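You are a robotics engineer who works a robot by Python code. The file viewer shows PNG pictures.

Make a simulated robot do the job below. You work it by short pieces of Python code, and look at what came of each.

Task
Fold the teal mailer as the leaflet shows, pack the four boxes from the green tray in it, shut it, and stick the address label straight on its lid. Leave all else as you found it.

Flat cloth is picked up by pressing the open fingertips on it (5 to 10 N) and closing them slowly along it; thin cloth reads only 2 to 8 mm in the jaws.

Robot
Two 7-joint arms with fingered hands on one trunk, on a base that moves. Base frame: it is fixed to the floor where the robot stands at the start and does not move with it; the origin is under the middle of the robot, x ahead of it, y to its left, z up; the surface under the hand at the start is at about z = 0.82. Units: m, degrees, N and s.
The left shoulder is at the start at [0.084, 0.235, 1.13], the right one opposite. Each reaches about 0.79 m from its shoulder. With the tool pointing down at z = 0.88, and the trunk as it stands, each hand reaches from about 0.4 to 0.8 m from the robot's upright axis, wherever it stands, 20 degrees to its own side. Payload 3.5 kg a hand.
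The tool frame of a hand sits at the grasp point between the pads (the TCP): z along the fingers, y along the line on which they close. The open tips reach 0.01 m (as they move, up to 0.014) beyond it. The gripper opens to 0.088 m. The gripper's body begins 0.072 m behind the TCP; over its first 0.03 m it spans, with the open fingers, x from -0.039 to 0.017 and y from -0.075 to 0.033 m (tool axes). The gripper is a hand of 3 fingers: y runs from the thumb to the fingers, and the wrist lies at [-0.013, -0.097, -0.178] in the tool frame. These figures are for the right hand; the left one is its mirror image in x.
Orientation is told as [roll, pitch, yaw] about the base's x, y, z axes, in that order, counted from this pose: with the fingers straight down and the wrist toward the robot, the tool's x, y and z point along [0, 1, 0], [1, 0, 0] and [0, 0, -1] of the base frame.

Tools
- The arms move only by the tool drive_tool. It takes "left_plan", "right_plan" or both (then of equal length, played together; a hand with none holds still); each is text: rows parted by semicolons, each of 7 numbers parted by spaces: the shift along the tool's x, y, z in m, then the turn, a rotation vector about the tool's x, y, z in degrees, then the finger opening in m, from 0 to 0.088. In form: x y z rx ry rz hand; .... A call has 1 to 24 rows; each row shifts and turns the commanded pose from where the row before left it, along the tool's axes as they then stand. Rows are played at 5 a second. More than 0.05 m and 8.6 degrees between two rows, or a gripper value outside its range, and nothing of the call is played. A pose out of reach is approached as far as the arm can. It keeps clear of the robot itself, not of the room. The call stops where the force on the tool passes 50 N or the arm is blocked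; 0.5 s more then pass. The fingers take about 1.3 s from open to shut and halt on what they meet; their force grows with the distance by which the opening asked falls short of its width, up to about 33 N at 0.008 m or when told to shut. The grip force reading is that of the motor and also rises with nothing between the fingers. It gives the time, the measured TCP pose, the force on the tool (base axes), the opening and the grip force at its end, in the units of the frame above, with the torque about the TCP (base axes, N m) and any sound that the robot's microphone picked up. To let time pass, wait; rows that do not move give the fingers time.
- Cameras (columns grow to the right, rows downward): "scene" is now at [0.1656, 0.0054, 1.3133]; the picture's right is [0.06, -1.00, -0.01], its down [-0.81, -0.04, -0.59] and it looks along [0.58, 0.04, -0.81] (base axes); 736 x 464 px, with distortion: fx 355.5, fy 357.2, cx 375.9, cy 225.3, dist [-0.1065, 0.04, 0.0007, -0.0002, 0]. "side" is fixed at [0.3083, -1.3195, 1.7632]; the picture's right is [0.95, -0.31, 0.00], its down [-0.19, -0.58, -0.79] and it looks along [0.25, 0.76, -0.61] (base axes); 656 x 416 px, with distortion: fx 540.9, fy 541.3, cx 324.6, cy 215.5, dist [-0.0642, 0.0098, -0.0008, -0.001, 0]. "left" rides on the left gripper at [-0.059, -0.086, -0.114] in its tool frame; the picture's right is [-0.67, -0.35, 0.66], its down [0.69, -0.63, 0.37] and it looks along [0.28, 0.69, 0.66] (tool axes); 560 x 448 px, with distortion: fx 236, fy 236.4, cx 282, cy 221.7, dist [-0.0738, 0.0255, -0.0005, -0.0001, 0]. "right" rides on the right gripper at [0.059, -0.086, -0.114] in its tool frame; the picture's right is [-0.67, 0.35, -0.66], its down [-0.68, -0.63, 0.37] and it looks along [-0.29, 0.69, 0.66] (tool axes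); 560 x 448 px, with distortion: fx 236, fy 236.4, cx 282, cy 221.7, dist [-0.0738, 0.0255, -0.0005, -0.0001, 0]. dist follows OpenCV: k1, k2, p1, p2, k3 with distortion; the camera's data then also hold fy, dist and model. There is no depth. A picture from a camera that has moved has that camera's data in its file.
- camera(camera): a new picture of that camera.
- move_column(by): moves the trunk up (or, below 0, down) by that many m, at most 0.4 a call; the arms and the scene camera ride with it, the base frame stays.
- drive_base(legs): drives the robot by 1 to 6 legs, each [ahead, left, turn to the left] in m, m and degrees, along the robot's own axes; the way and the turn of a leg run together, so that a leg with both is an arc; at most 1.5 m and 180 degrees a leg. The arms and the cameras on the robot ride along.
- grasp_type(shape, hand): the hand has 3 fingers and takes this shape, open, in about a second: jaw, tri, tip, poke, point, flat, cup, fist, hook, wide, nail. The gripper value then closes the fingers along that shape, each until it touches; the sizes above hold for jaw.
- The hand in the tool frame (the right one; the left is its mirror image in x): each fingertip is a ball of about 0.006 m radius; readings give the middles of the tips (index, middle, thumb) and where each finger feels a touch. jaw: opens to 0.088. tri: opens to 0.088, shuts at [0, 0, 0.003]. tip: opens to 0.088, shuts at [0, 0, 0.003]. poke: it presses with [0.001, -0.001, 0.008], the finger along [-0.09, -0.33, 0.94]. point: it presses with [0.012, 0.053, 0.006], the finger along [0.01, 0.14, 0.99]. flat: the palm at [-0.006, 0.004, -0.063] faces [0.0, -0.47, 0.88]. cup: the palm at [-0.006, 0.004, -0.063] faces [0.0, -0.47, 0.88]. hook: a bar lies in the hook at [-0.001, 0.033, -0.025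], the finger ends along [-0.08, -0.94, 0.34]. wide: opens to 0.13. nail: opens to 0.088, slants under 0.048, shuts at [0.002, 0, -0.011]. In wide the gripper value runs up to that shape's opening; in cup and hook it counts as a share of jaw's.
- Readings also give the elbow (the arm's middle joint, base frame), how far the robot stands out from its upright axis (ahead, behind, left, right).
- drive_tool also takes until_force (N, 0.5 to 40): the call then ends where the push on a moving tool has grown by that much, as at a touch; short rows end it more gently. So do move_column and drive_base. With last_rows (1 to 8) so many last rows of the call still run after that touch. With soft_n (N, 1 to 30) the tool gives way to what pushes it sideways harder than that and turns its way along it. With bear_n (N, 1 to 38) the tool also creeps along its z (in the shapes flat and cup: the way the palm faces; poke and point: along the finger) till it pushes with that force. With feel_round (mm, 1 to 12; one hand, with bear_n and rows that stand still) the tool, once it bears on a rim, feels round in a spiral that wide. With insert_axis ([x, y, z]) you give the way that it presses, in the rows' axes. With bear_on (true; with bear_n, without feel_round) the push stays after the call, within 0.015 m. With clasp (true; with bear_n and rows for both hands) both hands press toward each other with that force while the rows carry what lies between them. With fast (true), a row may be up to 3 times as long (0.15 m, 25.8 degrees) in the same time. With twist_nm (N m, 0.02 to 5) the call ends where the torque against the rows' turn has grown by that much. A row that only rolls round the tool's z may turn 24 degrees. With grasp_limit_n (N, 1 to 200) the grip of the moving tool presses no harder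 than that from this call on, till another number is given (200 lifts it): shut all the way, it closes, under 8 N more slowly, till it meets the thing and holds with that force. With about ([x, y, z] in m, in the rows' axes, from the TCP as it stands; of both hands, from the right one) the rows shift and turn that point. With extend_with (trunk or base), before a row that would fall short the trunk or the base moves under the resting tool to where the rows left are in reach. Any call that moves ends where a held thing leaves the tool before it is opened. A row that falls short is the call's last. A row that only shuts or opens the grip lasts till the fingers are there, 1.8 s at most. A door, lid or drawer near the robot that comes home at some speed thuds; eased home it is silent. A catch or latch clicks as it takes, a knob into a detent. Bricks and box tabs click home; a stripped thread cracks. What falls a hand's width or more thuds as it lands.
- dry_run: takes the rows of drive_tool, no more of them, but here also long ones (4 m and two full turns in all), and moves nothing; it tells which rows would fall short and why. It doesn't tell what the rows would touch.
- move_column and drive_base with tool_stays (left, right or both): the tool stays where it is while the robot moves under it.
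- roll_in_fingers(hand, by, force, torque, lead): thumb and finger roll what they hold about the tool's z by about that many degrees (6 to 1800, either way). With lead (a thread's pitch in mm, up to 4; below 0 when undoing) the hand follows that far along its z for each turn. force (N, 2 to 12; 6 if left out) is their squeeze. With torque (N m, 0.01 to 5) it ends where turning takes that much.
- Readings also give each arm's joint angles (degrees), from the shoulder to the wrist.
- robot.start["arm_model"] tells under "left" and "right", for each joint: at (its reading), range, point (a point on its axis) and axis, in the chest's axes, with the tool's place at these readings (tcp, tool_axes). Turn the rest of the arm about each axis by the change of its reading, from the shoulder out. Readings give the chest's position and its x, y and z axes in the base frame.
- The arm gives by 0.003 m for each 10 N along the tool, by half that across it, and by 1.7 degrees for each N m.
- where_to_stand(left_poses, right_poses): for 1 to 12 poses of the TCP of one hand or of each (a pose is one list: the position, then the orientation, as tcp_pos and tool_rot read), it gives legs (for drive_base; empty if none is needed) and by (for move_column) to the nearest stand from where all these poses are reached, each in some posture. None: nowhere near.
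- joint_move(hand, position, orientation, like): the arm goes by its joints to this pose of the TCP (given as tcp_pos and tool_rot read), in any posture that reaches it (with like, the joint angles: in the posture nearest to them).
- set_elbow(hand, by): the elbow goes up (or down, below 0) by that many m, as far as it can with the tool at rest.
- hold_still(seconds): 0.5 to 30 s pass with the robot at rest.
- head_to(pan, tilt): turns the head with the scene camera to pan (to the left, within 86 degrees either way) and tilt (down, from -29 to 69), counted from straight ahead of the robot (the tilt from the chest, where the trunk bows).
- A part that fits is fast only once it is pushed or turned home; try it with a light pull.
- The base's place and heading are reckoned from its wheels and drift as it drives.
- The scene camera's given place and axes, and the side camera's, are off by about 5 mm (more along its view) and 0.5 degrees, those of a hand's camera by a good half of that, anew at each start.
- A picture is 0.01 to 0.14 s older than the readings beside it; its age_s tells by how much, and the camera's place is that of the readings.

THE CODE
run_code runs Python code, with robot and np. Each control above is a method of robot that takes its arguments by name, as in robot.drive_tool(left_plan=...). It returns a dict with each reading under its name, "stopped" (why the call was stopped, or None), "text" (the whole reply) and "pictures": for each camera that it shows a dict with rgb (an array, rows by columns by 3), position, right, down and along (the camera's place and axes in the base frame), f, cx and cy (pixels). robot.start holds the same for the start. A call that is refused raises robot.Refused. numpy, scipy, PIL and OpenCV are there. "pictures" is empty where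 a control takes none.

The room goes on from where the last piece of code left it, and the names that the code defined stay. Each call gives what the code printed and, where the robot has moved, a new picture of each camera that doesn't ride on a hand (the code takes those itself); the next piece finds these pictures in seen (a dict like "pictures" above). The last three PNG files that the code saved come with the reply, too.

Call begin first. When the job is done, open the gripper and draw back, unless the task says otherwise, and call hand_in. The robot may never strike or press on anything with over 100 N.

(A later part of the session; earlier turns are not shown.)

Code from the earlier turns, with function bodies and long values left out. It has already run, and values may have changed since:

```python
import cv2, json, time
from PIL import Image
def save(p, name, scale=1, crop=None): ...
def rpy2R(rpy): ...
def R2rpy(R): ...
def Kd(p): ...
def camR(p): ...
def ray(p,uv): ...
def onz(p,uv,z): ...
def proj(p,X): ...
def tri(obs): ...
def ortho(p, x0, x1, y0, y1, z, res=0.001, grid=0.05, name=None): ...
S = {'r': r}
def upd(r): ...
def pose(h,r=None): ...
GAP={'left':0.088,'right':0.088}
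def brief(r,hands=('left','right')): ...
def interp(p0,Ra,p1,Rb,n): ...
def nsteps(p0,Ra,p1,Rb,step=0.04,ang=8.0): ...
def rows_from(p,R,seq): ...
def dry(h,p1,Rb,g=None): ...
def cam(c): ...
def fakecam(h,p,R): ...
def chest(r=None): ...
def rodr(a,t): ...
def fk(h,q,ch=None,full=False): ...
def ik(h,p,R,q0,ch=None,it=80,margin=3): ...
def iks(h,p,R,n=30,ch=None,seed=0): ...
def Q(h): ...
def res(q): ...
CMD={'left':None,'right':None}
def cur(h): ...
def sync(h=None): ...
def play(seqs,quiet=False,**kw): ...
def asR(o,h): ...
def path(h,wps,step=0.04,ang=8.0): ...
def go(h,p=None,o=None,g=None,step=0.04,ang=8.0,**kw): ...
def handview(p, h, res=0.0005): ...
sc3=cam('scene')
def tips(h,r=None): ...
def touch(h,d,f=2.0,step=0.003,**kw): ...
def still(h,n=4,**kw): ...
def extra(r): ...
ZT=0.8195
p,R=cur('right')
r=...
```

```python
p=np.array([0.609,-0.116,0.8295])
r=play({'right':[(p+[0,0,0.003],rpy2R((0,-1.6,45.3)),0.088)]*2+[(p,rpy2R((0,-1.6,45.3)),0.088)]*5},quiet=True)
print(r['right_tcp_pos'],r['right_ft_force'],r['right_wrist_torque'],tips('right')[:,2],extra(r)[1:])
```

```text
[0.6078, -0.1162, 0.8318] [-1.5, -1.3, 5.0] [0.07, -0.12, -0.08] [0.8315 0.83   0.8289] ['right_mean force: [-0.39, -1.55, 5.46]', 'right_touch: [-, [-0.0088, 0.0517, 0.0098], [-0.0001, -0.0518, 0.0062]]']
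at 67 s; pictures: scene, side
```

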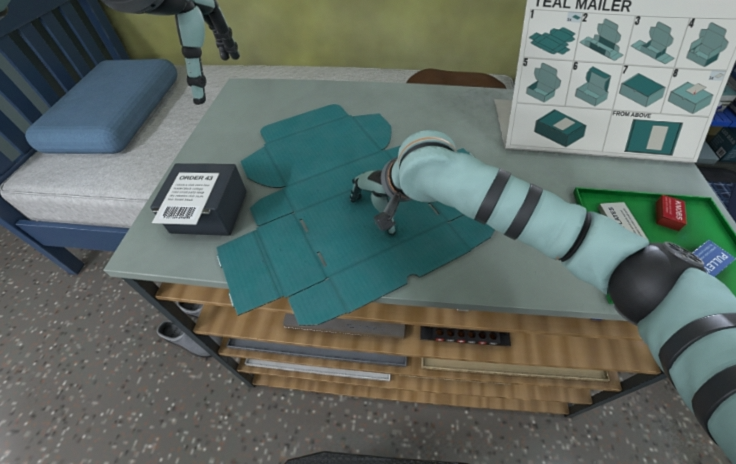

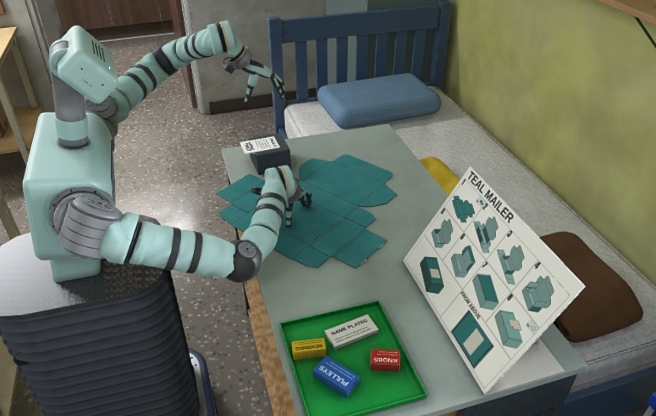

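```python
r=play({'right':path('right',[((0.59,-0.18,0.8295),(0,-1.6,45.3)),((0.57,-0.18,0.8295),(0,-1.6,28.3))],step=0.008,ang=2)})
print(extra(r))
_=ortho(cam('scene'),0.33,1.0,-0.52,0.2,0.8225,res=0.0007,name='a.png')
```

```text
t=71.1 stopped=None
 R p=[0.57, -0.1808, 0.8318] rot=[0.0, -1.4, 28.4] F=[0.6, -0.3, 5.4] T=[-0.09, 0.13, 0.04] gap=0.0768 gf=0.0
  >> right_touch: [-, [-0.0085, 0.0509, 0.0102], [0.003, -0.0506, 0.0068]]
  >> right joints allow a turn about the tool's z of: [80.0, -140.0]
['right_touch: [-, [-0.0085, 0.0509, 0.0102], [0.003, -0.0506, 0.0068]]']
at 72 s; pictures: scene, side, a.png
```

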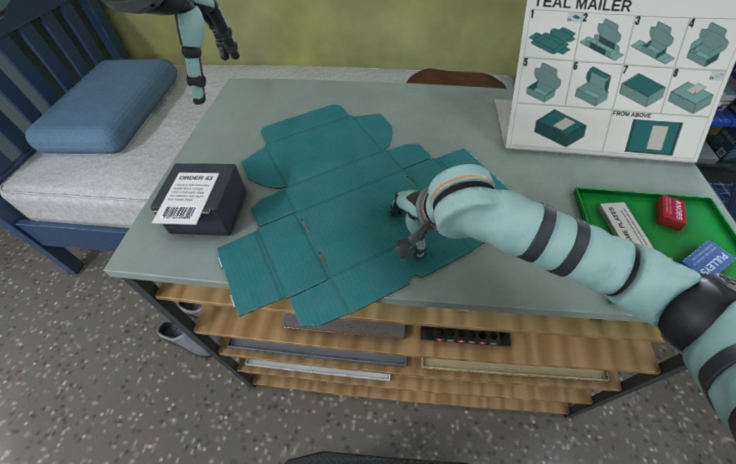

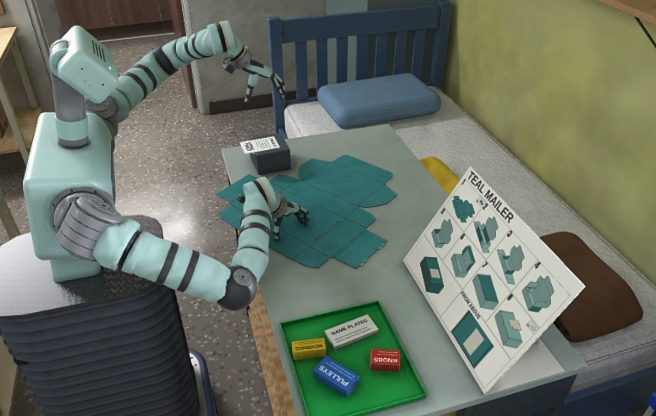

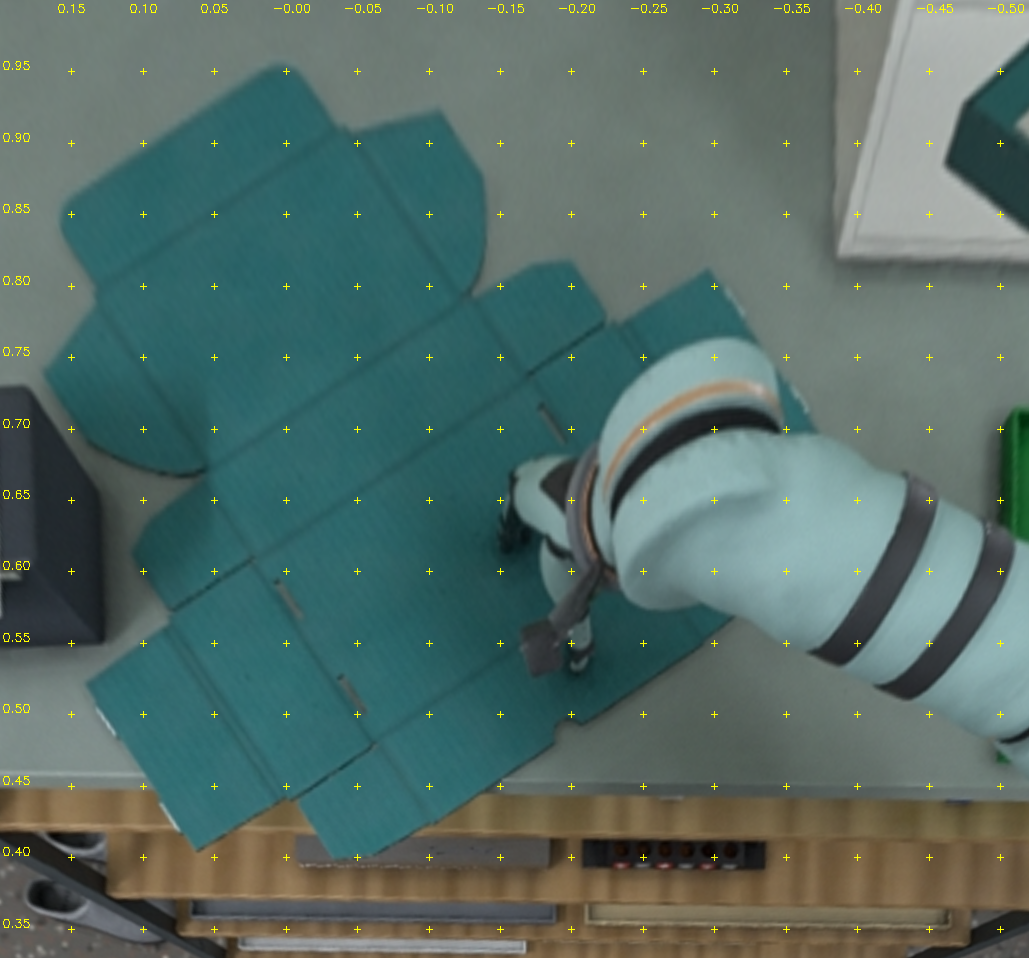

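```python
p,R=cur('right')
print(S['r']['right_fingertips'])
for d in ([0.002,0,0],[0.004,0,0],[0.008,0,0],[0.016,0,0],[0.024,0,0]):
    r=play({'right':[(p+d,R,0.088)]},quiet=True); print(d,r['right_tcp_pos'],r['right_ft_force'],r['right_wrist_torque'])
for f in (1,2,3,4):
    r=touch('right',(0,0.012,0),f,step=0.002,quiet=True); print(f,r['stopped'] is not None,r['right_tcp_pos'],r['right_ft_force'])
    CMD['right']=(np.r_[r['right_tcp_pos'][:2],0.8295],R) if r['stopped'] is None else None
    if r['stopped']: r=play({'right':[(np.r_[r['right_tcp_pos'][:2],0.8295],R,0.088)]*3},quiet=True); print('  ',r['right_ft_force'])
```

```text
[[0.0051, 0.0489, 0.0019], [-0.0093, 0.0493, 0.0026], [0.0019, -0.0462, 0.0015]]
[0.002, 0, 0] [0.57, -0.1793, 0.831] [-0.6, 1.0, 7.4] [-0.05, 0.2, -0.05]
[0.004, 0, 0] [0.5728, -0.1794, 0.8316] [-1.1, 0.5, 7.1] [-0.02, 0.11, -0.03]
[0.008, 0, 0] [0.5756, -0.1796, 0.831] [-1.8, 0.4, 6.8] [-0.04, 0.04, -0.05]
[0.016, 0, 0] [0.5847, -0.1798, 0.8315] [-1.9, -1.0, 6.7] [-0.1, 0.18, -0.05]
[0.024, 0, 0] [0.5919, -0.1797, 0.8318] [-2.7, -0.3, 7.0] [-0.01, 0.0, 0.02]
t=79.2 stopped=stopped in row 2 (right hand): the force on the tool changed by as much as was asked; the commanded pose now lies on the row's line, as far along as the tool got
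 R p=[0.5922, -0.1791, 0.8316] rot=[0.1, -1.3, 28.3] F=[0.7, 1.1, 4.3] T=[-0.08, 0.19, 0.0] gap=0.0788 gf=0.1
  >> right_touch: [-, -, [0.003, -0.0523, 0.0074]]
  >> right joints allow a turn about the tool's z of: [100.0, -110.0]
  >> stopped in row 2 (right hand): the force on the tool changed by as much as was asked; the commanded pose now lies on the row's line, as far along as the tool got
1 True [0.5922, -0.1791, 0.8316] [0.7, 1.1, 4.3]
   [0.3, -0.4, 8.5]
t=81.6 stopped=stopped in row 2 (right hand): the force on the tool changed by as much as was asked; the commanded pose now lies on the row's line, as far along as the tool got
 R p=[0.5927, -0.1788, 0.8307] rot=[-0.1, -1.4, 28.3] F=[0.9, -0.1, 2.0] T=[0.0, -0.03, -0.01] gap=0.0819 gf=0.0
  >> right_touch: [-, [-0.0081, 0.0519, 0.0103], [0.0011, -0.048, 0.0063]]
  >> right joints allow a turn about the tool's z of: [100.0, -110.0]
  >> stopped in row 2 (right hand): the force on the tool changed by as much as was asked; the commanded pose now lies on the row's line, as far along as the tool got
2 True [0.5927, -0.1788, 0.8307] [0.9, -0.1, 2.0]
   [0.3, 0.0, 3.3]
3 False [0.5932, -0.1674, 0.8314] [-0.6, -1.0, 3.4]
4 False [0.5931, -0.1547, 0.8324] [-0.3, -1.8, 4.8]
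at 87 s; pictures: scene, side
```

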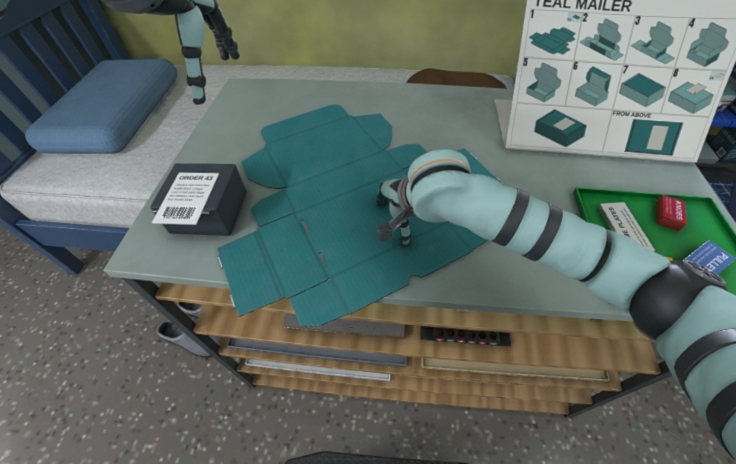

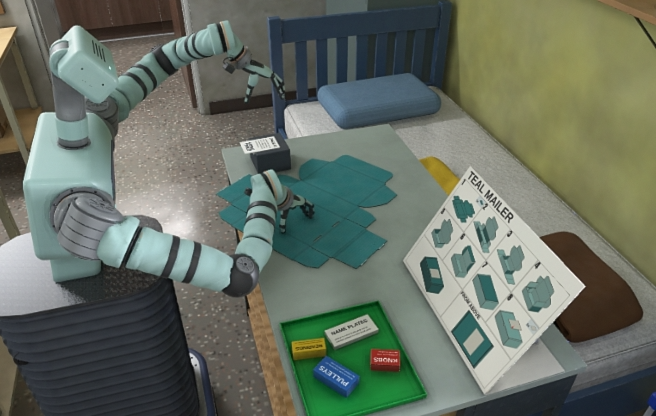

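```python
sync(); p,R=cur('right')
r=go('right',p+[0,0,0.05],quiet=True)
r=upd(robot.grasp_type(shape='flat',hand='right')); print(r['right_fingertips'],r['right_finger_gap'])
def tcp_for(pt,R,off): return np.array(pt,float)-R@np.array(off,float)
Rf=rpy2R((0,-10,40)); MID=np.array(r['right_fingertips'][1])
r=go('right',tcp_for((0.62,-0.11,0.85),Rf,MID),Rf); print(tips('right'))
r=touch('right',(0,0,-0.025),2.5,step=0.002); print(tips('right'))
p,R=cur('right')
r=play({'right':[(p-[0,0,0.002],R,0.088)]*5},quiet=True);print(r['right_tcp_pos'],r['right_ft_force'],r['right_fingertips'],extra(r)[1:])
```

```text
[[0.0089, 0.0785, -0.0183], [-0.0089, 0.0862, -0.0139], [0.0423, 0.0422, -0.0366]] 0.0
t=91.8 stopped=None
 R p=[0.5514, -0.1557, 0.8182] rot=[0.1, -10.3, 39.8] F=[0.9, 0.8, -0.4] T=[-0.04, -0.02, 0.0] gap=0.0000 gf=0.1
  >> right joints allow a turn about the tool's z of: [90.0, -260.0]
[[ 0.6046 -0.0989  0.8536]
 [ 0.6217 -0.1084  0.851 ]
 [ 0.5615 -0.1051  0.8663]]
t=95.4 stopped=stopped in row 13 (right hand): the force on the tool changed by as much as was asked; the commanded pose now lies on the row's line, as far along as the tool got
 R p=[0.5502, -0.156, 0.794] rot=[0.3, -10.7, 39.8] F=[0.9, -0.7, 2.9] T=[0.16, -0.21, 0.0] gap=0.0000 gf=0.1
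  >> right_touch: [-, [-0.0095, 0.0871, -0.0127], -]
  >> right joints allow a turn about the tool's z of: [80.0, -260.0]
  >> stopped in row 13 (right hand): the force on the tool changed by as much as was asked; the commanded pose now lies on the row's line, as far along as the tool got
[[ 0.6033 -0.0994  0.83  ]
 [ 0.6212 -0.1094  0.8263]
 [ 0.5587 -0.1048  0.8417]]
[0.551, -0.1546, 0.7924] [-0.3, -0.2, 2.6] [[0.01, 0.0806, -0.0202], [-0.0086, 0.0899, -0.0172], [0.0341, 0.0475, -0.0394]] ['right_mean force: [0.2, -0.12, 1.6]', 'right_touch: [-, [-0.0093, 0.0889, -0.0137], -]']
at 97 s; pictures: scene, side
```

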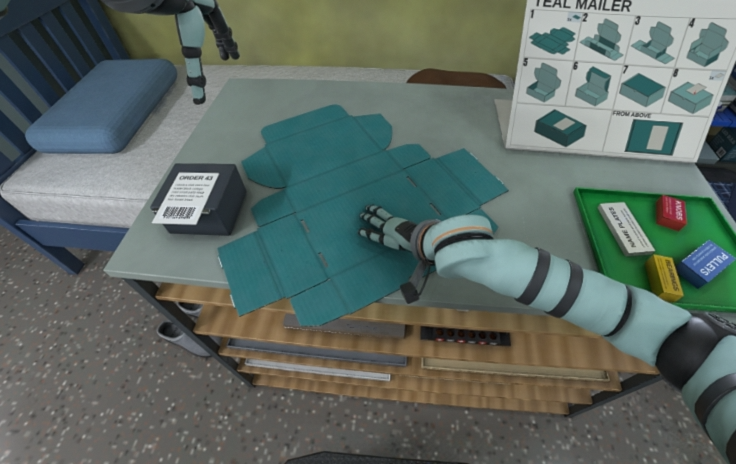

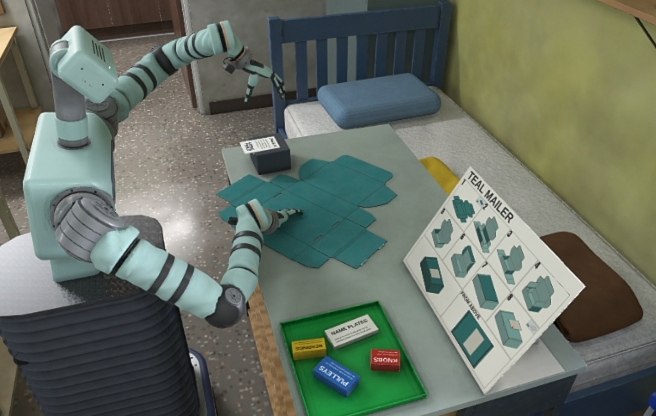

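```python
p,R=cur('right'); p=p-[0,0,0.005]
r=play({'right':[(p,R,0.088)]*5},quiet=True);print(r['right_tcp_pos'],r['right_ft_force'],r['right_fingertips'],extra(r)[1:])
a=cam('scene')
r=go('right',p+[-0.015,-0.03,0],step=0.004); print(r['right_fingertips'])
b=cam('scene')
Image.fromarray(np.hstack([ortho(x,0.33,1.0,-0.42,0.2,0.8225,res=0.001) for x in (a,b)])).save('a.png')
```

```text
[0.55, -0.1555, 0.7914] [-1.4, -1.1, 7.0] [[0.01, 0.0806, -0.0202], [-0.0089, 0.0913, -0.0176], [0.0341, 0.0475, -0.0394]] ['right_mean force: [-1.09, -1.59, 6.49]', 'right_touch: [[0.0099, 0.0794, -0.0173], [-0.0092, 0.09, -0.0155], -]']
t=100.4 stopped=None
 R p=[0.5353, -0.1846, 0.7911] rot=[0.1, -11.6, 40.2] F=[0.6, 1.5, 8.4] T=[0.37, -0.56, 0.07] gap=0.0805 gf=0.1
  >> right_touch: [[0.0108, 0.0793, -0.0164], [-0.0084, 0.0888, -0.0142], -]
  >> right joints allow a turn about the tool's z of: [90.0, -270.0]
[[0.0102, 0.0796, -0.0193], [-0.0094, 0.0902, -0.0165], [0.0341, 0.0475, -0.0394]]
at 100 s; pictures: scene, side, a.png
```

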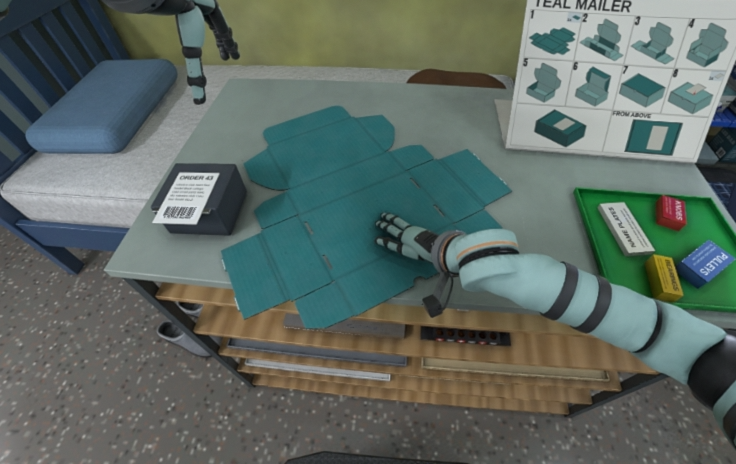

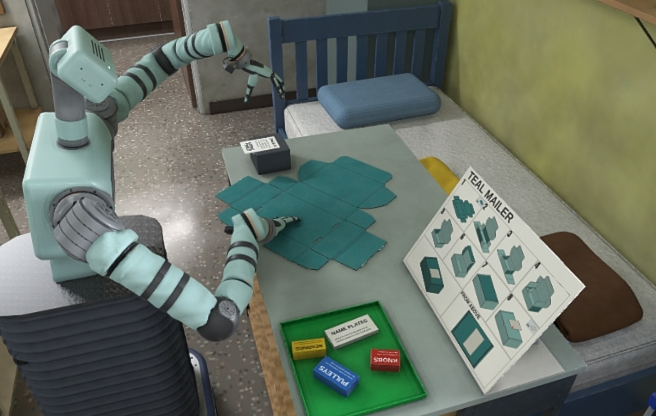

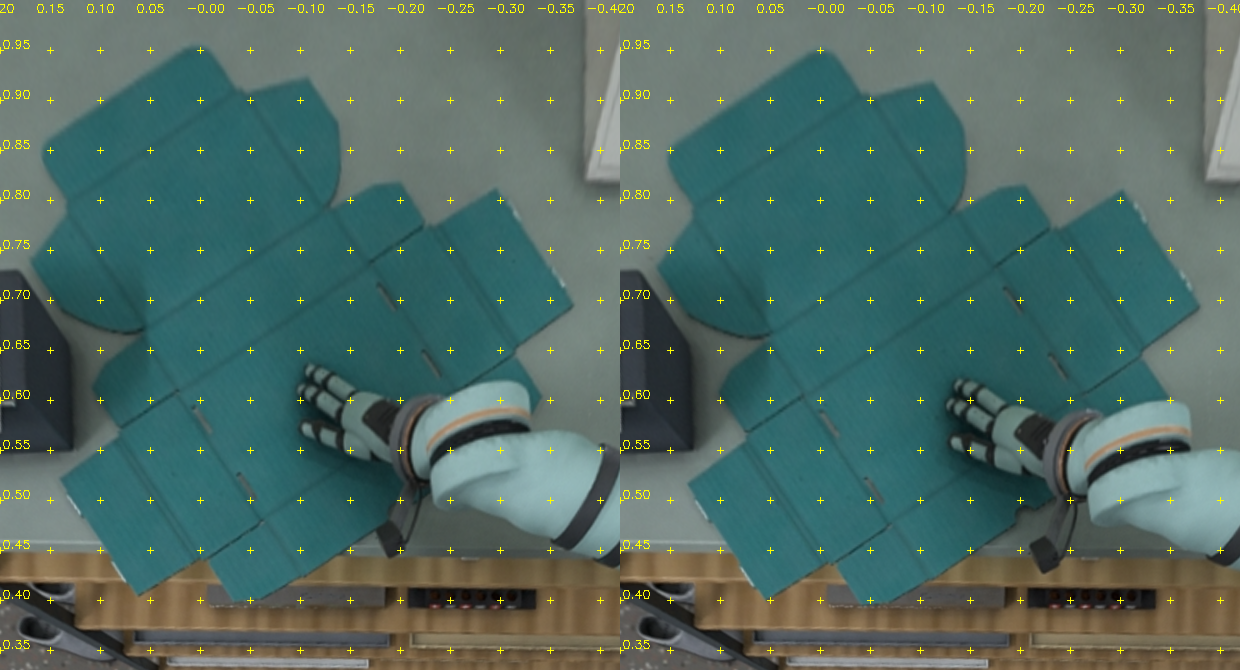

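```python
sync(); p,R=cur('right')
r=go('right',p+[0,0,0.08],quiet=True)
def bframe(c,th):
    t=np.radians(th); v=np.array([np.cos(t),np.sin(t),0]); u=np.array([np.sin(t),-np.cos(t),0])
    return np.array([c[0],c[1],ZT]),np.array([u,v,[0,0,1.]]).T
def planeview(p,O,A,B,a0,a1,b0,b1,res=0.0005,grid=0.02,gain=1.0):
    aa=np.arange(a0,a1,res); bb=np.arange(b1,b0,-res); Bv,Av=np.meshgrid(bb,aa,indexing='ij')
    X=O+Av.reshape(-1,1)*A+Bv.reshape(-1,1)*B
    Xc=(X-np.array(p['position']))@camR(p)
    K,d=Kd(p); zz=np.maximum(Xc[:,2],1e-3); a=Xc[:,0]/zz; b=Xc[:,1]/zz; r2=a*a+b*b
    f=1+d[0]*r2+d[1]*r2*r2
    u=K[0,0]*(a*f+2*d[2]*a*b+d[3]*(r2+2*a*a))+K[0,2]; v=K[1,1]*(b*f+d[2]*(r2+2*b*b)+2*d[3]*a*b)+K[1,2]
    u[Xc[:,2]<0.01]=-10
    im=cv2.remap(p['rgb'],u.reshape(Av.shape).astype(np.float32),v.reshape(Av.shape).astype(np.float32),cv2.INTER_CUBIC)
    im=np.clip(im*gain,0,255).astype(np.uint8)
    if grid:
        for x in np.arange(np.ceil(a0/grid)*grid,a1,grid):
            c=int(round((x-a0)/res)); cv2.putText(im,'%d'%round(x*1000),(c-12,12),0,0.35,(255,255,0),1)
            for y in np.arange(np.ceil(b0/grid)*grid,b1,grid):
                cv2.drawMarker(im,(c,int(round((b1-y)/res))),(255,255,0),cv2.MARKER_CROSS,3,1)
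        for y in np.arange(np.ceil(b0/grid)*grid,b1,grid):
            cv2.putText(im,'%d'%round(y*1000),(2,int(round((b1-y)/res))+4),0,0.35,(255,255,0),1)
    return im
O,B=bframe((0.610,-0.115),33.6)
Image.fromarray(planeview(sc3,O+[0,0,0.003],B[:,0],B[:,1],-0.28,0.28,-0.16,0.37,res=0.0004,gain=1.5)).save('a.png')
```

```text
at 101 s; pictures: scene, side, a.png
```

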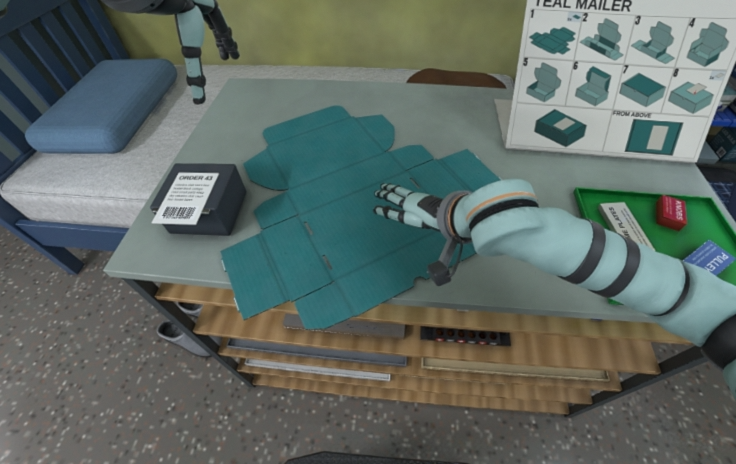

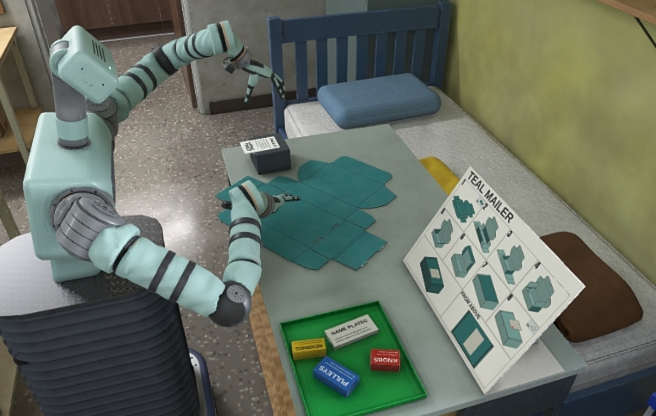

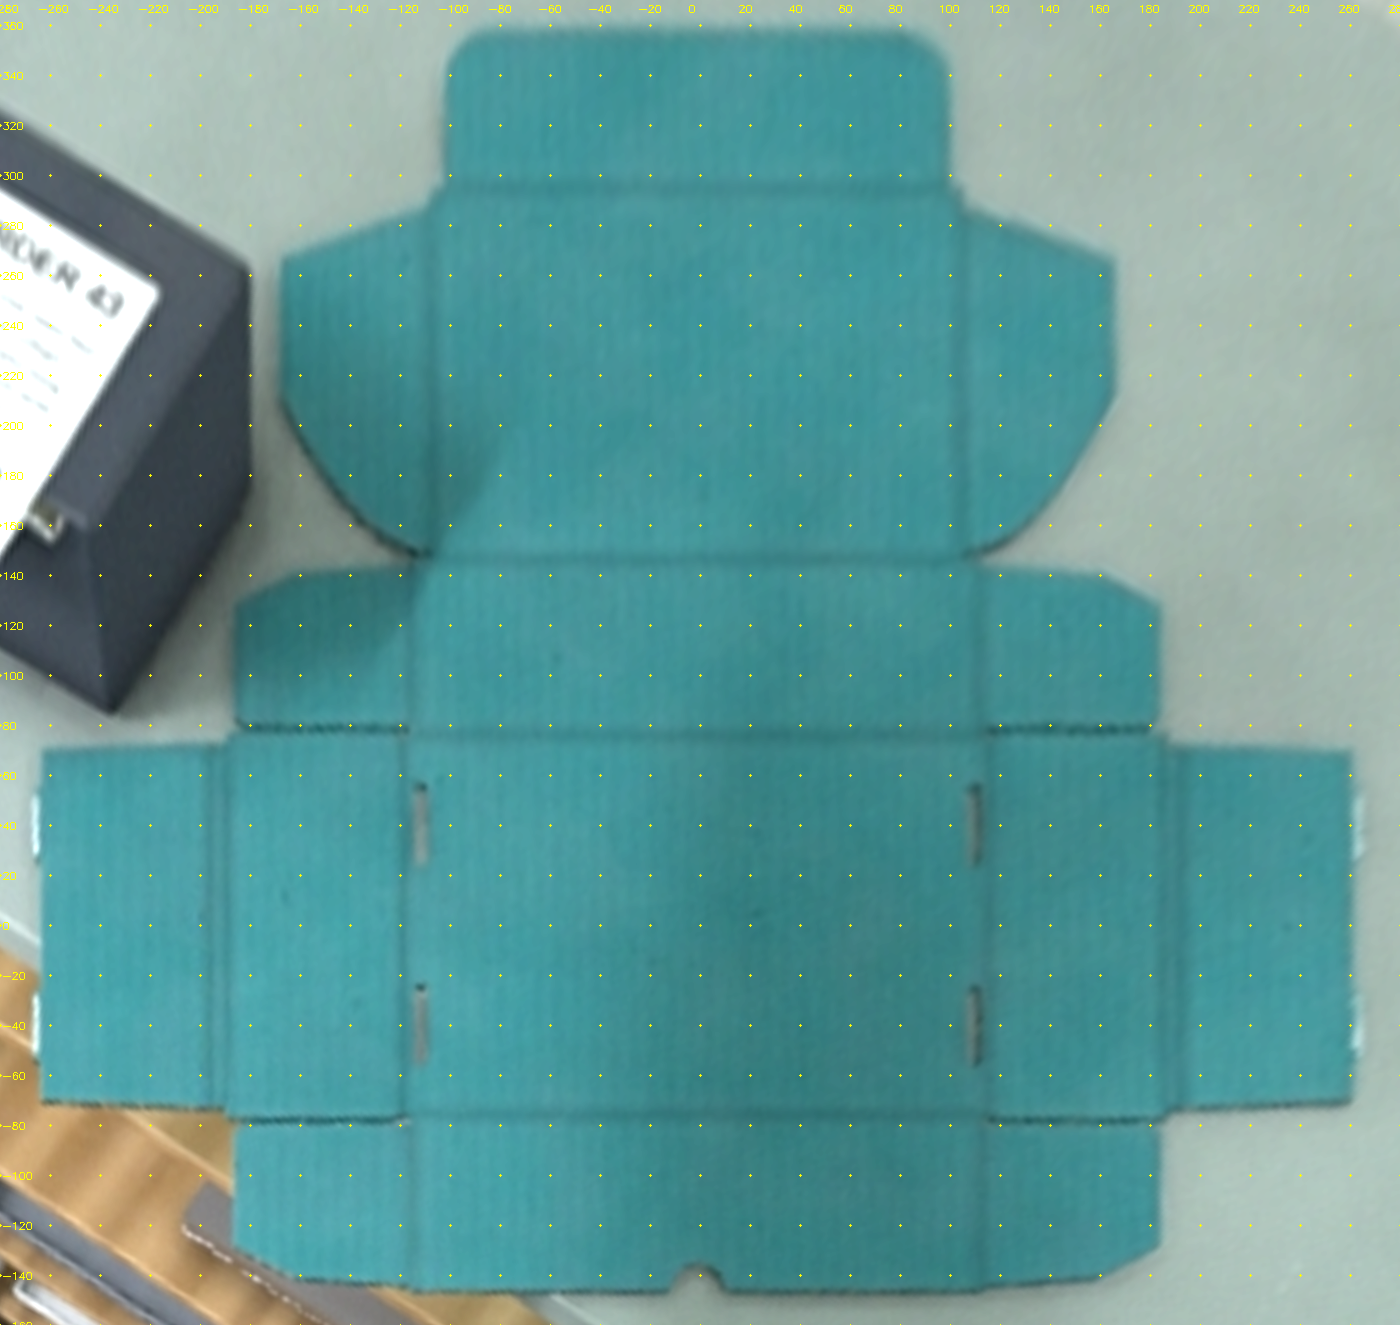

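```python
def mir(P): return [(-a,b) for a,b in P]
PAN={} # name: (parent, hinge point (u,v), hinge axis (u,v), polygon) mm
PAN['base']=(None,None,None,[(-117,-76),(117,-76),(117,76),(-117,76)])
PAN['F']=('base',(0,-76),(-1,0),[(-114.5,-76),(114.5,-76),(114.5,-146),(11,-146),(8,-138),(0,-135),(-8,-138),(-11,-146),(-114.5,-146)])
PAN['B']=('base',(0,76),(1,0),[(-114.5,76),(114.5,76),(114.5,147),(-114.5,147)])
PAN['lid']=('B',(0,147),(1,0),[(-106.5,147),(106.5,147),(106.5,295),(-106.5,295)])
PAN['tuck']=('lid',(0,295),(1,0),[(-100.5,295),(100.5,295),(100.5,340),(95,353),(82,358),(-82,358),(-95,353),(-100.5,340)])
for s,n in ((1,'R'),(-1,'L')):
    f=(lambda P:P) if s==1 else mir
    PAN['eF'+n]=('F',(s*114.5,0),(0,-s),f([(114.5,-79),(185,-79),(185,-128),(160,-141),(114.5,-143)]))
    PAN['eB'+n]=('B',(s*114.5,0),(0,-s),f([(114.5,79),(185,79),(185,128),(160,141),(114.5,143)]))
    PAN['d'+n]=('lid',(s*106.5,0),(0,-s),f([(106.5,148),(120,152),(133,162),(150,184),(167,212),(167,267),(106.5,287)]))
    PAN['S'+n]=('base',(s*117,0),(0,-s),f([(117,-77),(188,-77),(188,77),(117,77)]))
    PAN['t'+n]=('S'+n,(s*188,0),(0,-s),f([(188,-73),(195,-73),(195,73),(188,73)]))
    PAN['I'+n]=('t'+n,(s*195,0),(0,-s),f([(195,-73),(262,-70),(262,70),(195,73)]))
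BOX=dict(c=np.array([0.603,-0.125]),th=33.6); ANG={k:0.0 for k in PAN}
def panT(name,ang=None,box=None):
    ang=ang or ANG; box=box or BOX
    par,hp,ha,_=PAN[name]
    if par is None:
        O,B=bframe(box['c'],box['th']); return B,O+[0,0,0.0015]
    R,t=panT(par,ang,box); h=np.array([*hp,0])/1000.; Ri=rodr(np.array([*ha,0.]),np.radians(ang[name]))
    return R@Ri, t+R@(h-Ri@h)
def pp(name,u,v,w=0,ang=None,box=None):
    R,t=panT(name,ang,box); return R@(np.array([u,v,w])/1000.)+t
def W(u,v,z=0):
    O,B=bframe(BOX['c'],BOX['th']); return O+B@(np.array([u,v,z])/1000.)
def toB(X):
    O,B=bframe(BOX['c'],BOX['th']); return (np.array(X)-O)@B*1000
def overlay(p,name=None,scale=2,crop=None,ang=None,only=None,gain=1.3,pts=None):
    im=cv2.resize(np.clip(p['rgb']*gain,0,255).astype(np.uint8),None,fx=scale,fy=scale,interpolation=cv2.INTER_CUBIC)
    for k in (only if only is not None else PAN):
        P=PAN[k][3]; R,t=panT(k,ang)
        X=np.array([R@(np.array([*a,0])/1000.)+t for a in P]); X=np.vstack([np.linspace(X[i],X[(i+1)%len(X)],8) for i in range(len(X))])
        Xc=(X-p['position'])@camR(p); ok=(Xc[:,2]>0.01)&(np.hypot(Xc[:,0],Xc[:,1])<1.8*Xc[:,2])
        uv=(proj(p,X)+0.5)*scale-0.5
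        for i in range(len(X)-1):
            if ok[i] and ok[i+1]: cv2.line(im,tuple(np.round(uv[i]).astype(int).tolist()),tuple(np.round(uv[i+1]).astype(int).tolist()),(255,60,60),1,cv2.LINE_AA)
    if pts is not None:
        for X in pts: cv2.drawMarker(im,tuple(np.round((proj(p,X)+0.5)*scale-0.5).astype(int).tolist()),(255,255,0),cv2.MARKER_CROSS,9,1)
    if crop: im=im[crop[1]*scale:crop[3]*scale,crop[0]*scale:crop[2]*scale]
    if name: Image.fromarray(im).save(name)
    return im
def tealness(p):
    a=p['rgb'].astype(np.float32); return ((a[...,1]+a[...,2])/2-a[...,0])/(a.sum(2)/3+10)
def flat_edges(names=None):
    # outline sample points with outward normals, flat blank (mm)
    from matplotlib.path import Path
    return None
MASK=np.zeros((1200,1200),np.uint8)
for k in PAN: cv2.fillPoly(MASK,[np.round(np.array([(600+a*1.5,800-b*1.5) for a,b in PAN[k][3]])).astype(np.int32)],1)
MASK=cv2.morphologyEx(MASK,cv2.MORPH_CLOSE,np.ones((7,7),np.uint8))
ct=max(cv2.findContours(MASK,cv2.RETR_EXTERNAL,cv2.CHAIN_APPROX_NONE)[0],key=len)[:,0].astype(float)
ct=np.c_[(ct[:,0]-600)/1.5,(800-ct[:,1])/1.5]; tg=np.roll(ct,-4,0)-np.roll(ct,4,0); nr=np.c_[tg[:,1],-tg[:,0]]; nr/=np.linalg.norm(nr,axis=1,keepdims=True)
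OUT=ct[::8]; OUTN=nr[::8]
if (OUTN*(OUT-OUT.mean(0))).sum()<0: OUTN=-OUTN
from scipy.ndimage import map_coordinates, gaussian_filter
from scipy.optimize import minimize
def fitflat(p,sel=None):
    T=np.clip(tealness(p),0.15,0.55); x=np.r_[BOX['c']*1000,BOX['th']*4]
    s=np.ones(len(OUT),bool) if sel is None else sel(OUT)
    for d,sg in ((14,3),(6,1.5),(2.5,0.7)):
        Ts=gaussian_filter(T,sg)
        def cost(x):
            O,B=bframe(x[:2]/1000,x[2]/4); O=O+[0,0,0.002]; v=0
            for k in (1,-1):
                uv=proj(p,O+((OUT[s]+k*d*OUTN[s])/1000)@B[:,:2].T); v+=k*map_coordinates(Ts,uv.T[::-1],order=1,mode='nearest').mean()
            return v
        o=minimize(cost,x,method='Nelder-Mead',options=dict(initial_simplex=np.vstack([x,x+np.eye(3)*d]),xatol=0.05,fatol=1e-5)); x=o.x
    return dict(c=x[:2]/1000,th=x[2]/4),o.fun
sc=cam('scene'); BOX,fv=fitflat(sc); print(BOX,fv, fitflat(cam('side')))
_=overlay(sc,'a.png',3,(150,80,560,350))
```

```text
{'c': array([ 0.6056, -0.1233]), 'th': np.float64(34.043561164503345)} -0.21688728034496307 ({'c': array([ 0.6121, -0.1296]), 'th': np.float64(33.30348619686407)}, np.float64(-0.14161372184753418))
at 101 s; pictures: a.png
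```

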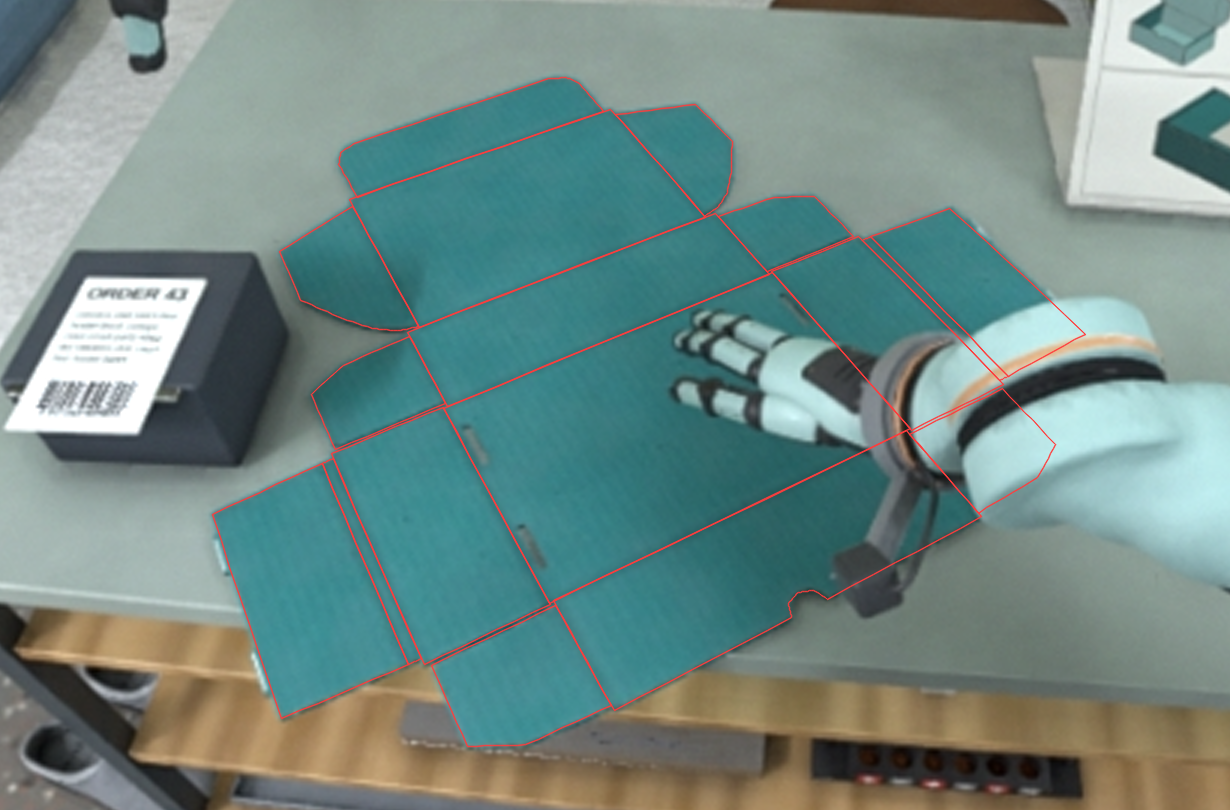

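```python
def both(lw,rw,step=0.04,ang=8.0,**kw):
    a=path('left',lw,step,ang); b=path('right',rw,step,ang); return play({'left':a,'right':b},**kw)
def shape(h,s):
    r=upd(robot.grasp_type(shape=s,hand=h)); GAP[h]=0.088; return r
shape('right','point'); shape('left','point')
GAP['left']=GAP['right']=0.088
r=both([((0.56,0.02,1.0),(0,0,-40)),((0.58,-0.02,0.86),(0,0,-70))],[((0.58,-0.27,0.86),(0,0,70))])
print(r['left_fingertips'],r['right_fingertips'])
def tipcrops(p,pts,k=10,w=16):
    ims=[]
    for X in pts:
        uv=proj(p,X); c=np.round(uv).astype(int); d=np.linalg.norm(X-p['position'])
        pad=cv2.copyMakeBorder(p['rgb'],w,w,w,w,cv2.BORDER_CONSTANT)
        im=pad[c[1]:c[1]+2*w,c[0]:c[0]+2*w]
        if im.shape[:2]!=(2*w,2*w): im=np.zeros((2*w,2*w,3),np.uint8)
        im=cv2.resize(np.clip(im*1.6,0,255).astype(np.uint8),None,fx=k,fy=k,interpolation=cv2.INTER_CUBIC)
        cc=((uv-c+w+0.5)*k).astype(int); cv2.circle(im,tuple(cc.tolist()),int(0.006/d*p['f']*k),(255,0,0),1); cv2.drawMarker(im,tuple(cc.tolist()),(255,255,0),cv2.MARKER_CROSS,7,1)
        ims.append(im)
    return np.hstack(ims)
sc=cam('scene'); sd=cam('side'); cl=cam('left'); cr=cam('right'); T2=[tips('left')[0],tips('right')[0]]
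Image.fromarray(np.vstack([np.hstack([tipcrops(sc,T2),tipcrops(sd,T2)]),np.hstack([tipcrops(cl,T2),tipcrops(cr,T2)])])).save('a.png')
Image.fromarray(np.hstack([overlay(cl,scale=2),overlay(cr,scale=2)])).save('b.png')
```

```text
t=107.3 stopped=None
 L p=[0.5794, -0.0194, 0.8615] rot=[0.0, -0.2, -70.0] F=[0.0, 0.2, 0.0] T=[0.0, -0.01, -0.01] gap=0.0000 gf=0.0
 R p=[0.58, -0.2707, 0.8569] rot=[0.8, 1.0, 69.6] F=[0.3, 0.5, 0.1] T=[0.0, 0.01, 0.0] gap=0.0805 gf=0.1
  >> left joints allow a turn about the tool's z of: [100.0, -110.0]
  >> right joints allow a turn about the tool's z of: [120.0, -100.0]
[[-0.0116, 0.0487, 0.0013], [0.0081, -0.0064, -0.0474], [-0.0148, 0.026, -0.0234]] [[0.0105, 0.0521, 0.0002], [-0.0078, -0.0057, -0.0486], [0.0158, 0.0265, -0.0229]]
at 107 s; pictures: scene, side, a.png
```

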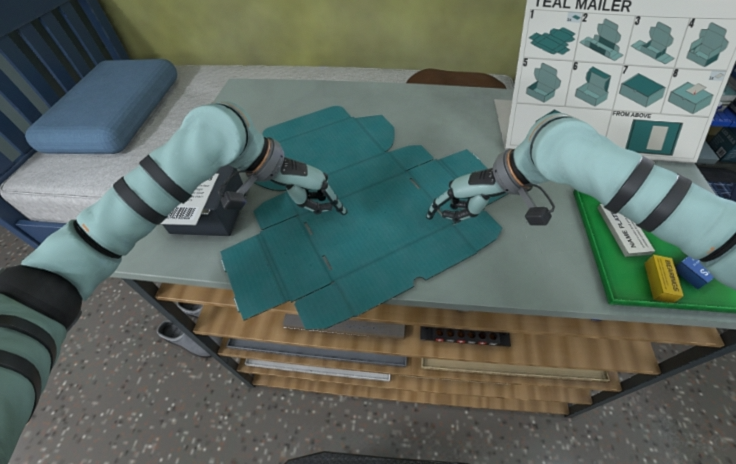

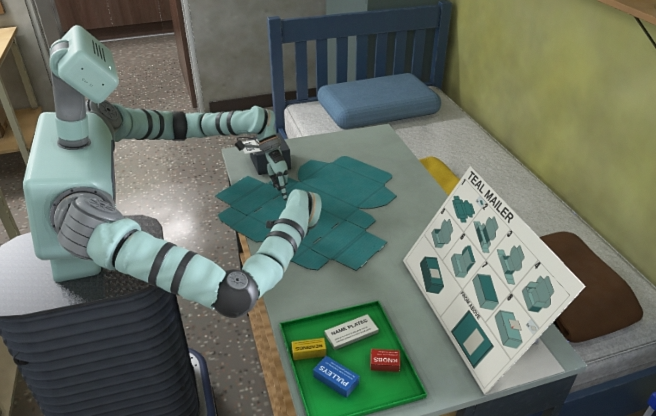

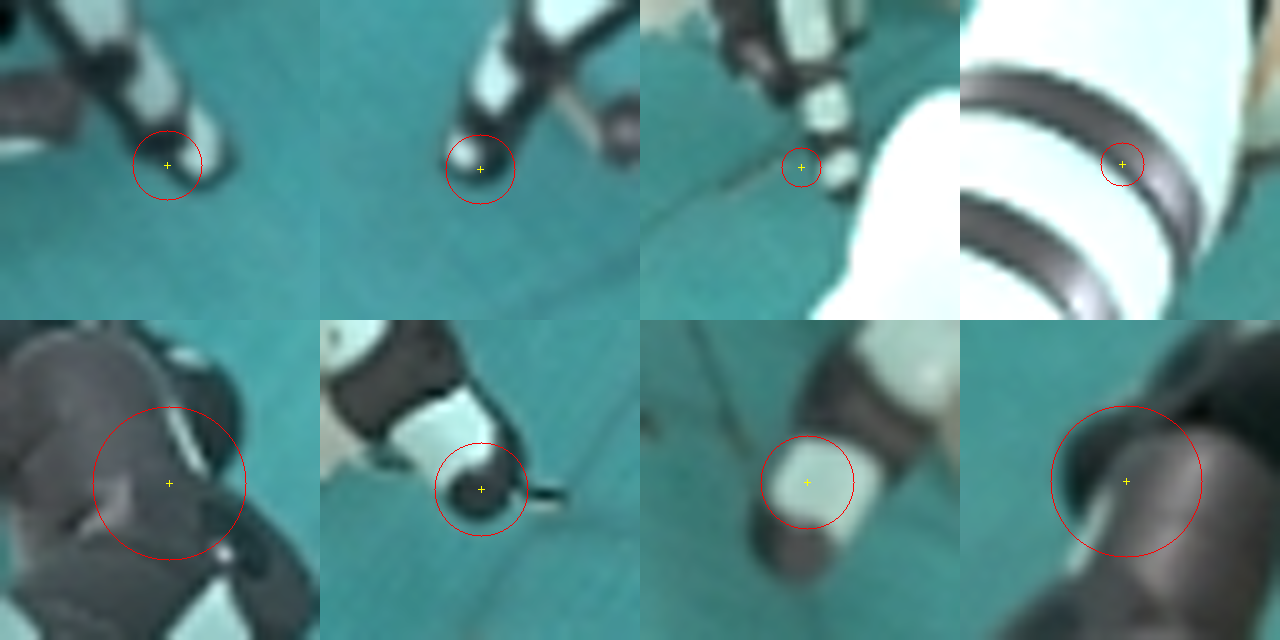

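```python
r=both([((0.58,-0.04,0.90),None)],[((0.52,-0.27,0.90),(0,0,34))],quiet=True)
shape('left','jaw'); shape('right','nail')
GAP['left']=0.0; GAP['right']=0.04
r=both([(W(-40,10,40),(0,0,-60))],[(W(60,-146,60),(0,-5,34))],quiet=True)
r=still('right',5); print(r['left_fingertips'],r['right_fingertips'])
r=go('left',W(-40,10,16),quiet=True)
r=touch('left',(0,0,-0.012),2.5,step=0.002)
p,R=cur('left'); r=play({'left':[(p-[0,0,0.003],R,0.0)]*4})
TH=np.array(r['right_fingertips'][2]); Rn=rpy2R((0,-5,34))
r=go('right',tcp_for(W(60,-162,18),Rn,TH),Rn,quiet=True)
r=touch('right',(0,0,-0.02),2.0,step=0.002); print(toB(tips('right')))
save(cam('right'),'a.png',3,(130,170,400,400))
```

```text
[[-0.0048, 0.0105, 0.0027], [0.0097, 0.0122, 0.0023], [0.0007, -0.0136, 0.003]] [[0.0009, 0.0258, -0.0105], [-0.0084, -0.0029, -0.0401], [0.0002, -0.0272, -0.0114]]
t=116.2 stopped=stopped in row 5 (left hand): the force on the tool changed by as much as was asked; the commanded pose now lies on the row's line, as far along as the tool got
 L p=[0.5908, -0.0855, 0.8323] rot=[0.1, -0.1, -60.3] F=[0.1, 0.0, -0.3] T=[0.02, -0.03, 0.01] gap=0.0000 gf=32.7
  >> left joints allow a turn about the tool's z of: [100.0, -130.0]
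  >> stopped in row 5 (left hand): the force on the tool changed by as much as was asked; the commanded pose now lies on the row's line, as far along as the tool got
t=117.0 stopped=None
 L p=[0.5907, -0.0854, 0.832] rot=[0.2, -0.2, -60.4] F=[-0.2, -1.8, 5.1] T=[0.0, 0.0, -0.01] gap=0.0000 gf=33.0
  >> left_mean force: [1.12, -1.12, 5.93]
  >> right_mean force: [0.01, -0.05, -0.04]
  >> left joints allow a turn about the tool's z of: [100.0, -130.0]
t=119.8 stopped=stopped in row 7 (right hand): the force on the tool changed by as much as was asked; the commanded pose now lies on the row's line, as far along as the tool got
 R p=[0.5284, -0.2502, 0.8187] rot=[0.1, -3.4, 33.9] F=[-0.5, 0.3, 0.0] T=[-0.04, 0.0, 0.01] gap=0.0409 gf=0.0
  >> right joints allow a turn about the tool's z of: [70.0, -280.0]
  >> stopped in row 7 (right hand): the force on the tool changed by as much as was asked; the commanded pose now lies on the row's line, as far along as the tool got
[[  61.1156 -109.8821   11.2132]
 [  70.391  -140.3094   39.0427]
 [  61.6845 -162.8437    8.9671]]
at 120 s; pictures: scene, side, a.png
```

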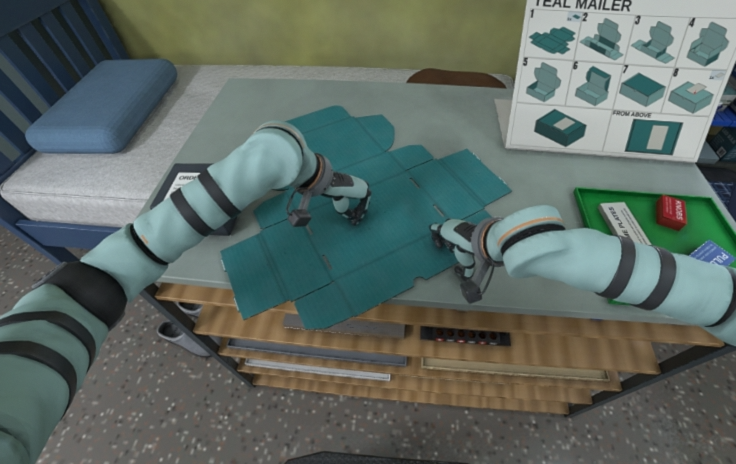

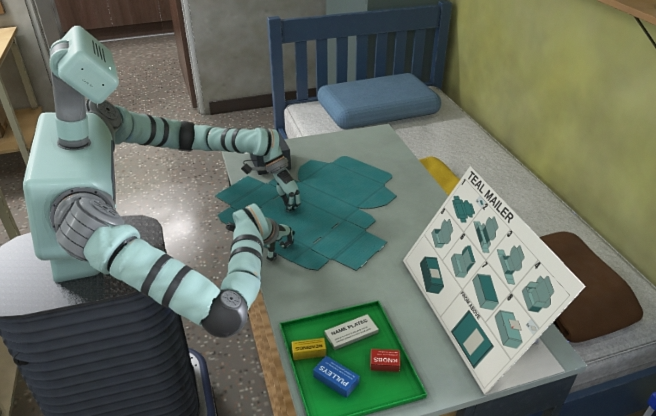

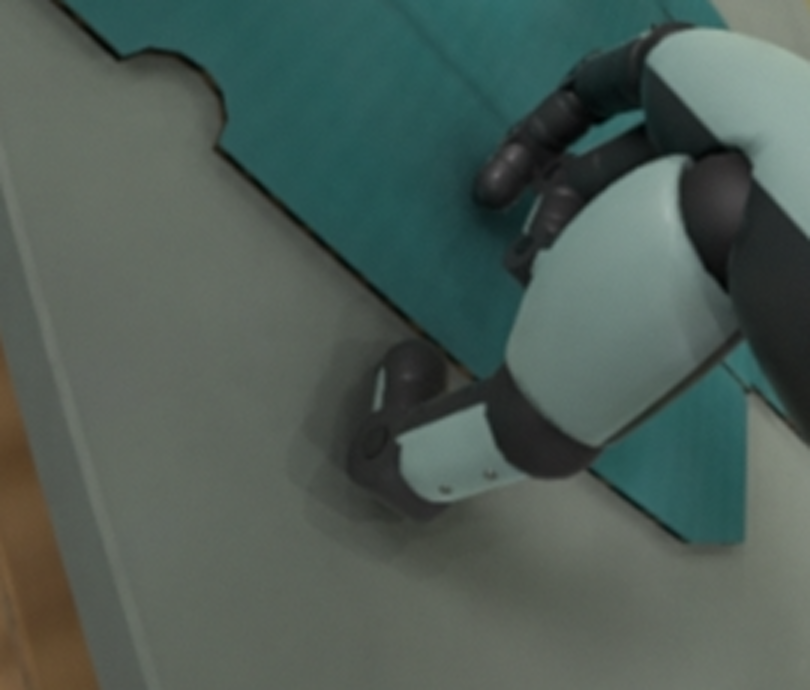

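```python
p,R=cur('right'); R=rpy2R((0,-4.5,34)); p=p-[0,0,0.002]
r=play({'right':[(p,R,0.04)]*4}); print(toB(tips('right')))
V=bframe(BOX['c'],BOX['th'])[1][:,1]
for i in range(4):
    r=go('right',cur('right')[0]+V*0.005,step=0.0025,quiet=True); print(r['right_ft_force'],r['left_ft_force'],toB(tips('right'))[2],[e for e in extra(r) if 'touch' in e])
    if np.linalg.norm(r['right_ft_force'])>9: break
save(cam('right'),'a.png',3,(130,170,400,400))
```

```text
t=120.8 stopped=None
 R p=[0.527, -0.2491, 0.8165] rot=[0.0, -4.4, 33.9] F=[-0.8, -0.5, 5.2] T=[-0.02, -0.02, 0.02] gap=0.0405 gf=0.1
  >> left_mean force: [0.63, 0.23, 1.56]
  >> right_mean force: [-0.23, -1.32, 4.46]
  >> right_touch: [[0.0044, 0.0238, -0.0046], -, [-0.0024, -0.0254, -0.0049]]
  >> right joints allow a turn about the tool's z of: [70.0, -270.0]
[[  59.4015 -110.6397    9.4484]
 [  68.6241 -141.5492   36.7593]
 [  59.6692 -163.4613    6.387 ]]
[-1.6, -1.1, 5.6] [0.5, 0.2, 1.5] [  59.1783 -157.3932    8.4696] ['right_touch: [[0.0029, 0.025, -0.004], -, [-0.0012, -0.0245, -0.0052]]']
[-2.7, -1.2, 5.4] [0.5, 1.2, 1.1] [  59.9052 -154.4681    7.18  ] ['right_touch: [[0.0029, 0.0255, -0.0043], -, [-0.0008, -0.0229, -0.0055]]']
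[-3.1, -2.1, 6.0] [-0.9, -0.9, 1.3] [  61.843  -148.0798    8.1901] ['right_touch: [[0.0024, 0.0235, -0.0044], -, [0.0003, -0.0234, -0.0056]]']
[-2.1, -2.2, 4.7] [0.4, 0.5, 1.4] [  61.6225 -142.3648    8.4905] ['right_touch: [[0.0033, 0.0238, -0.0039], -, [0.0002, -0.0228, -0.0071]]']
at 124 s; pictures: scene, side, a.png
```

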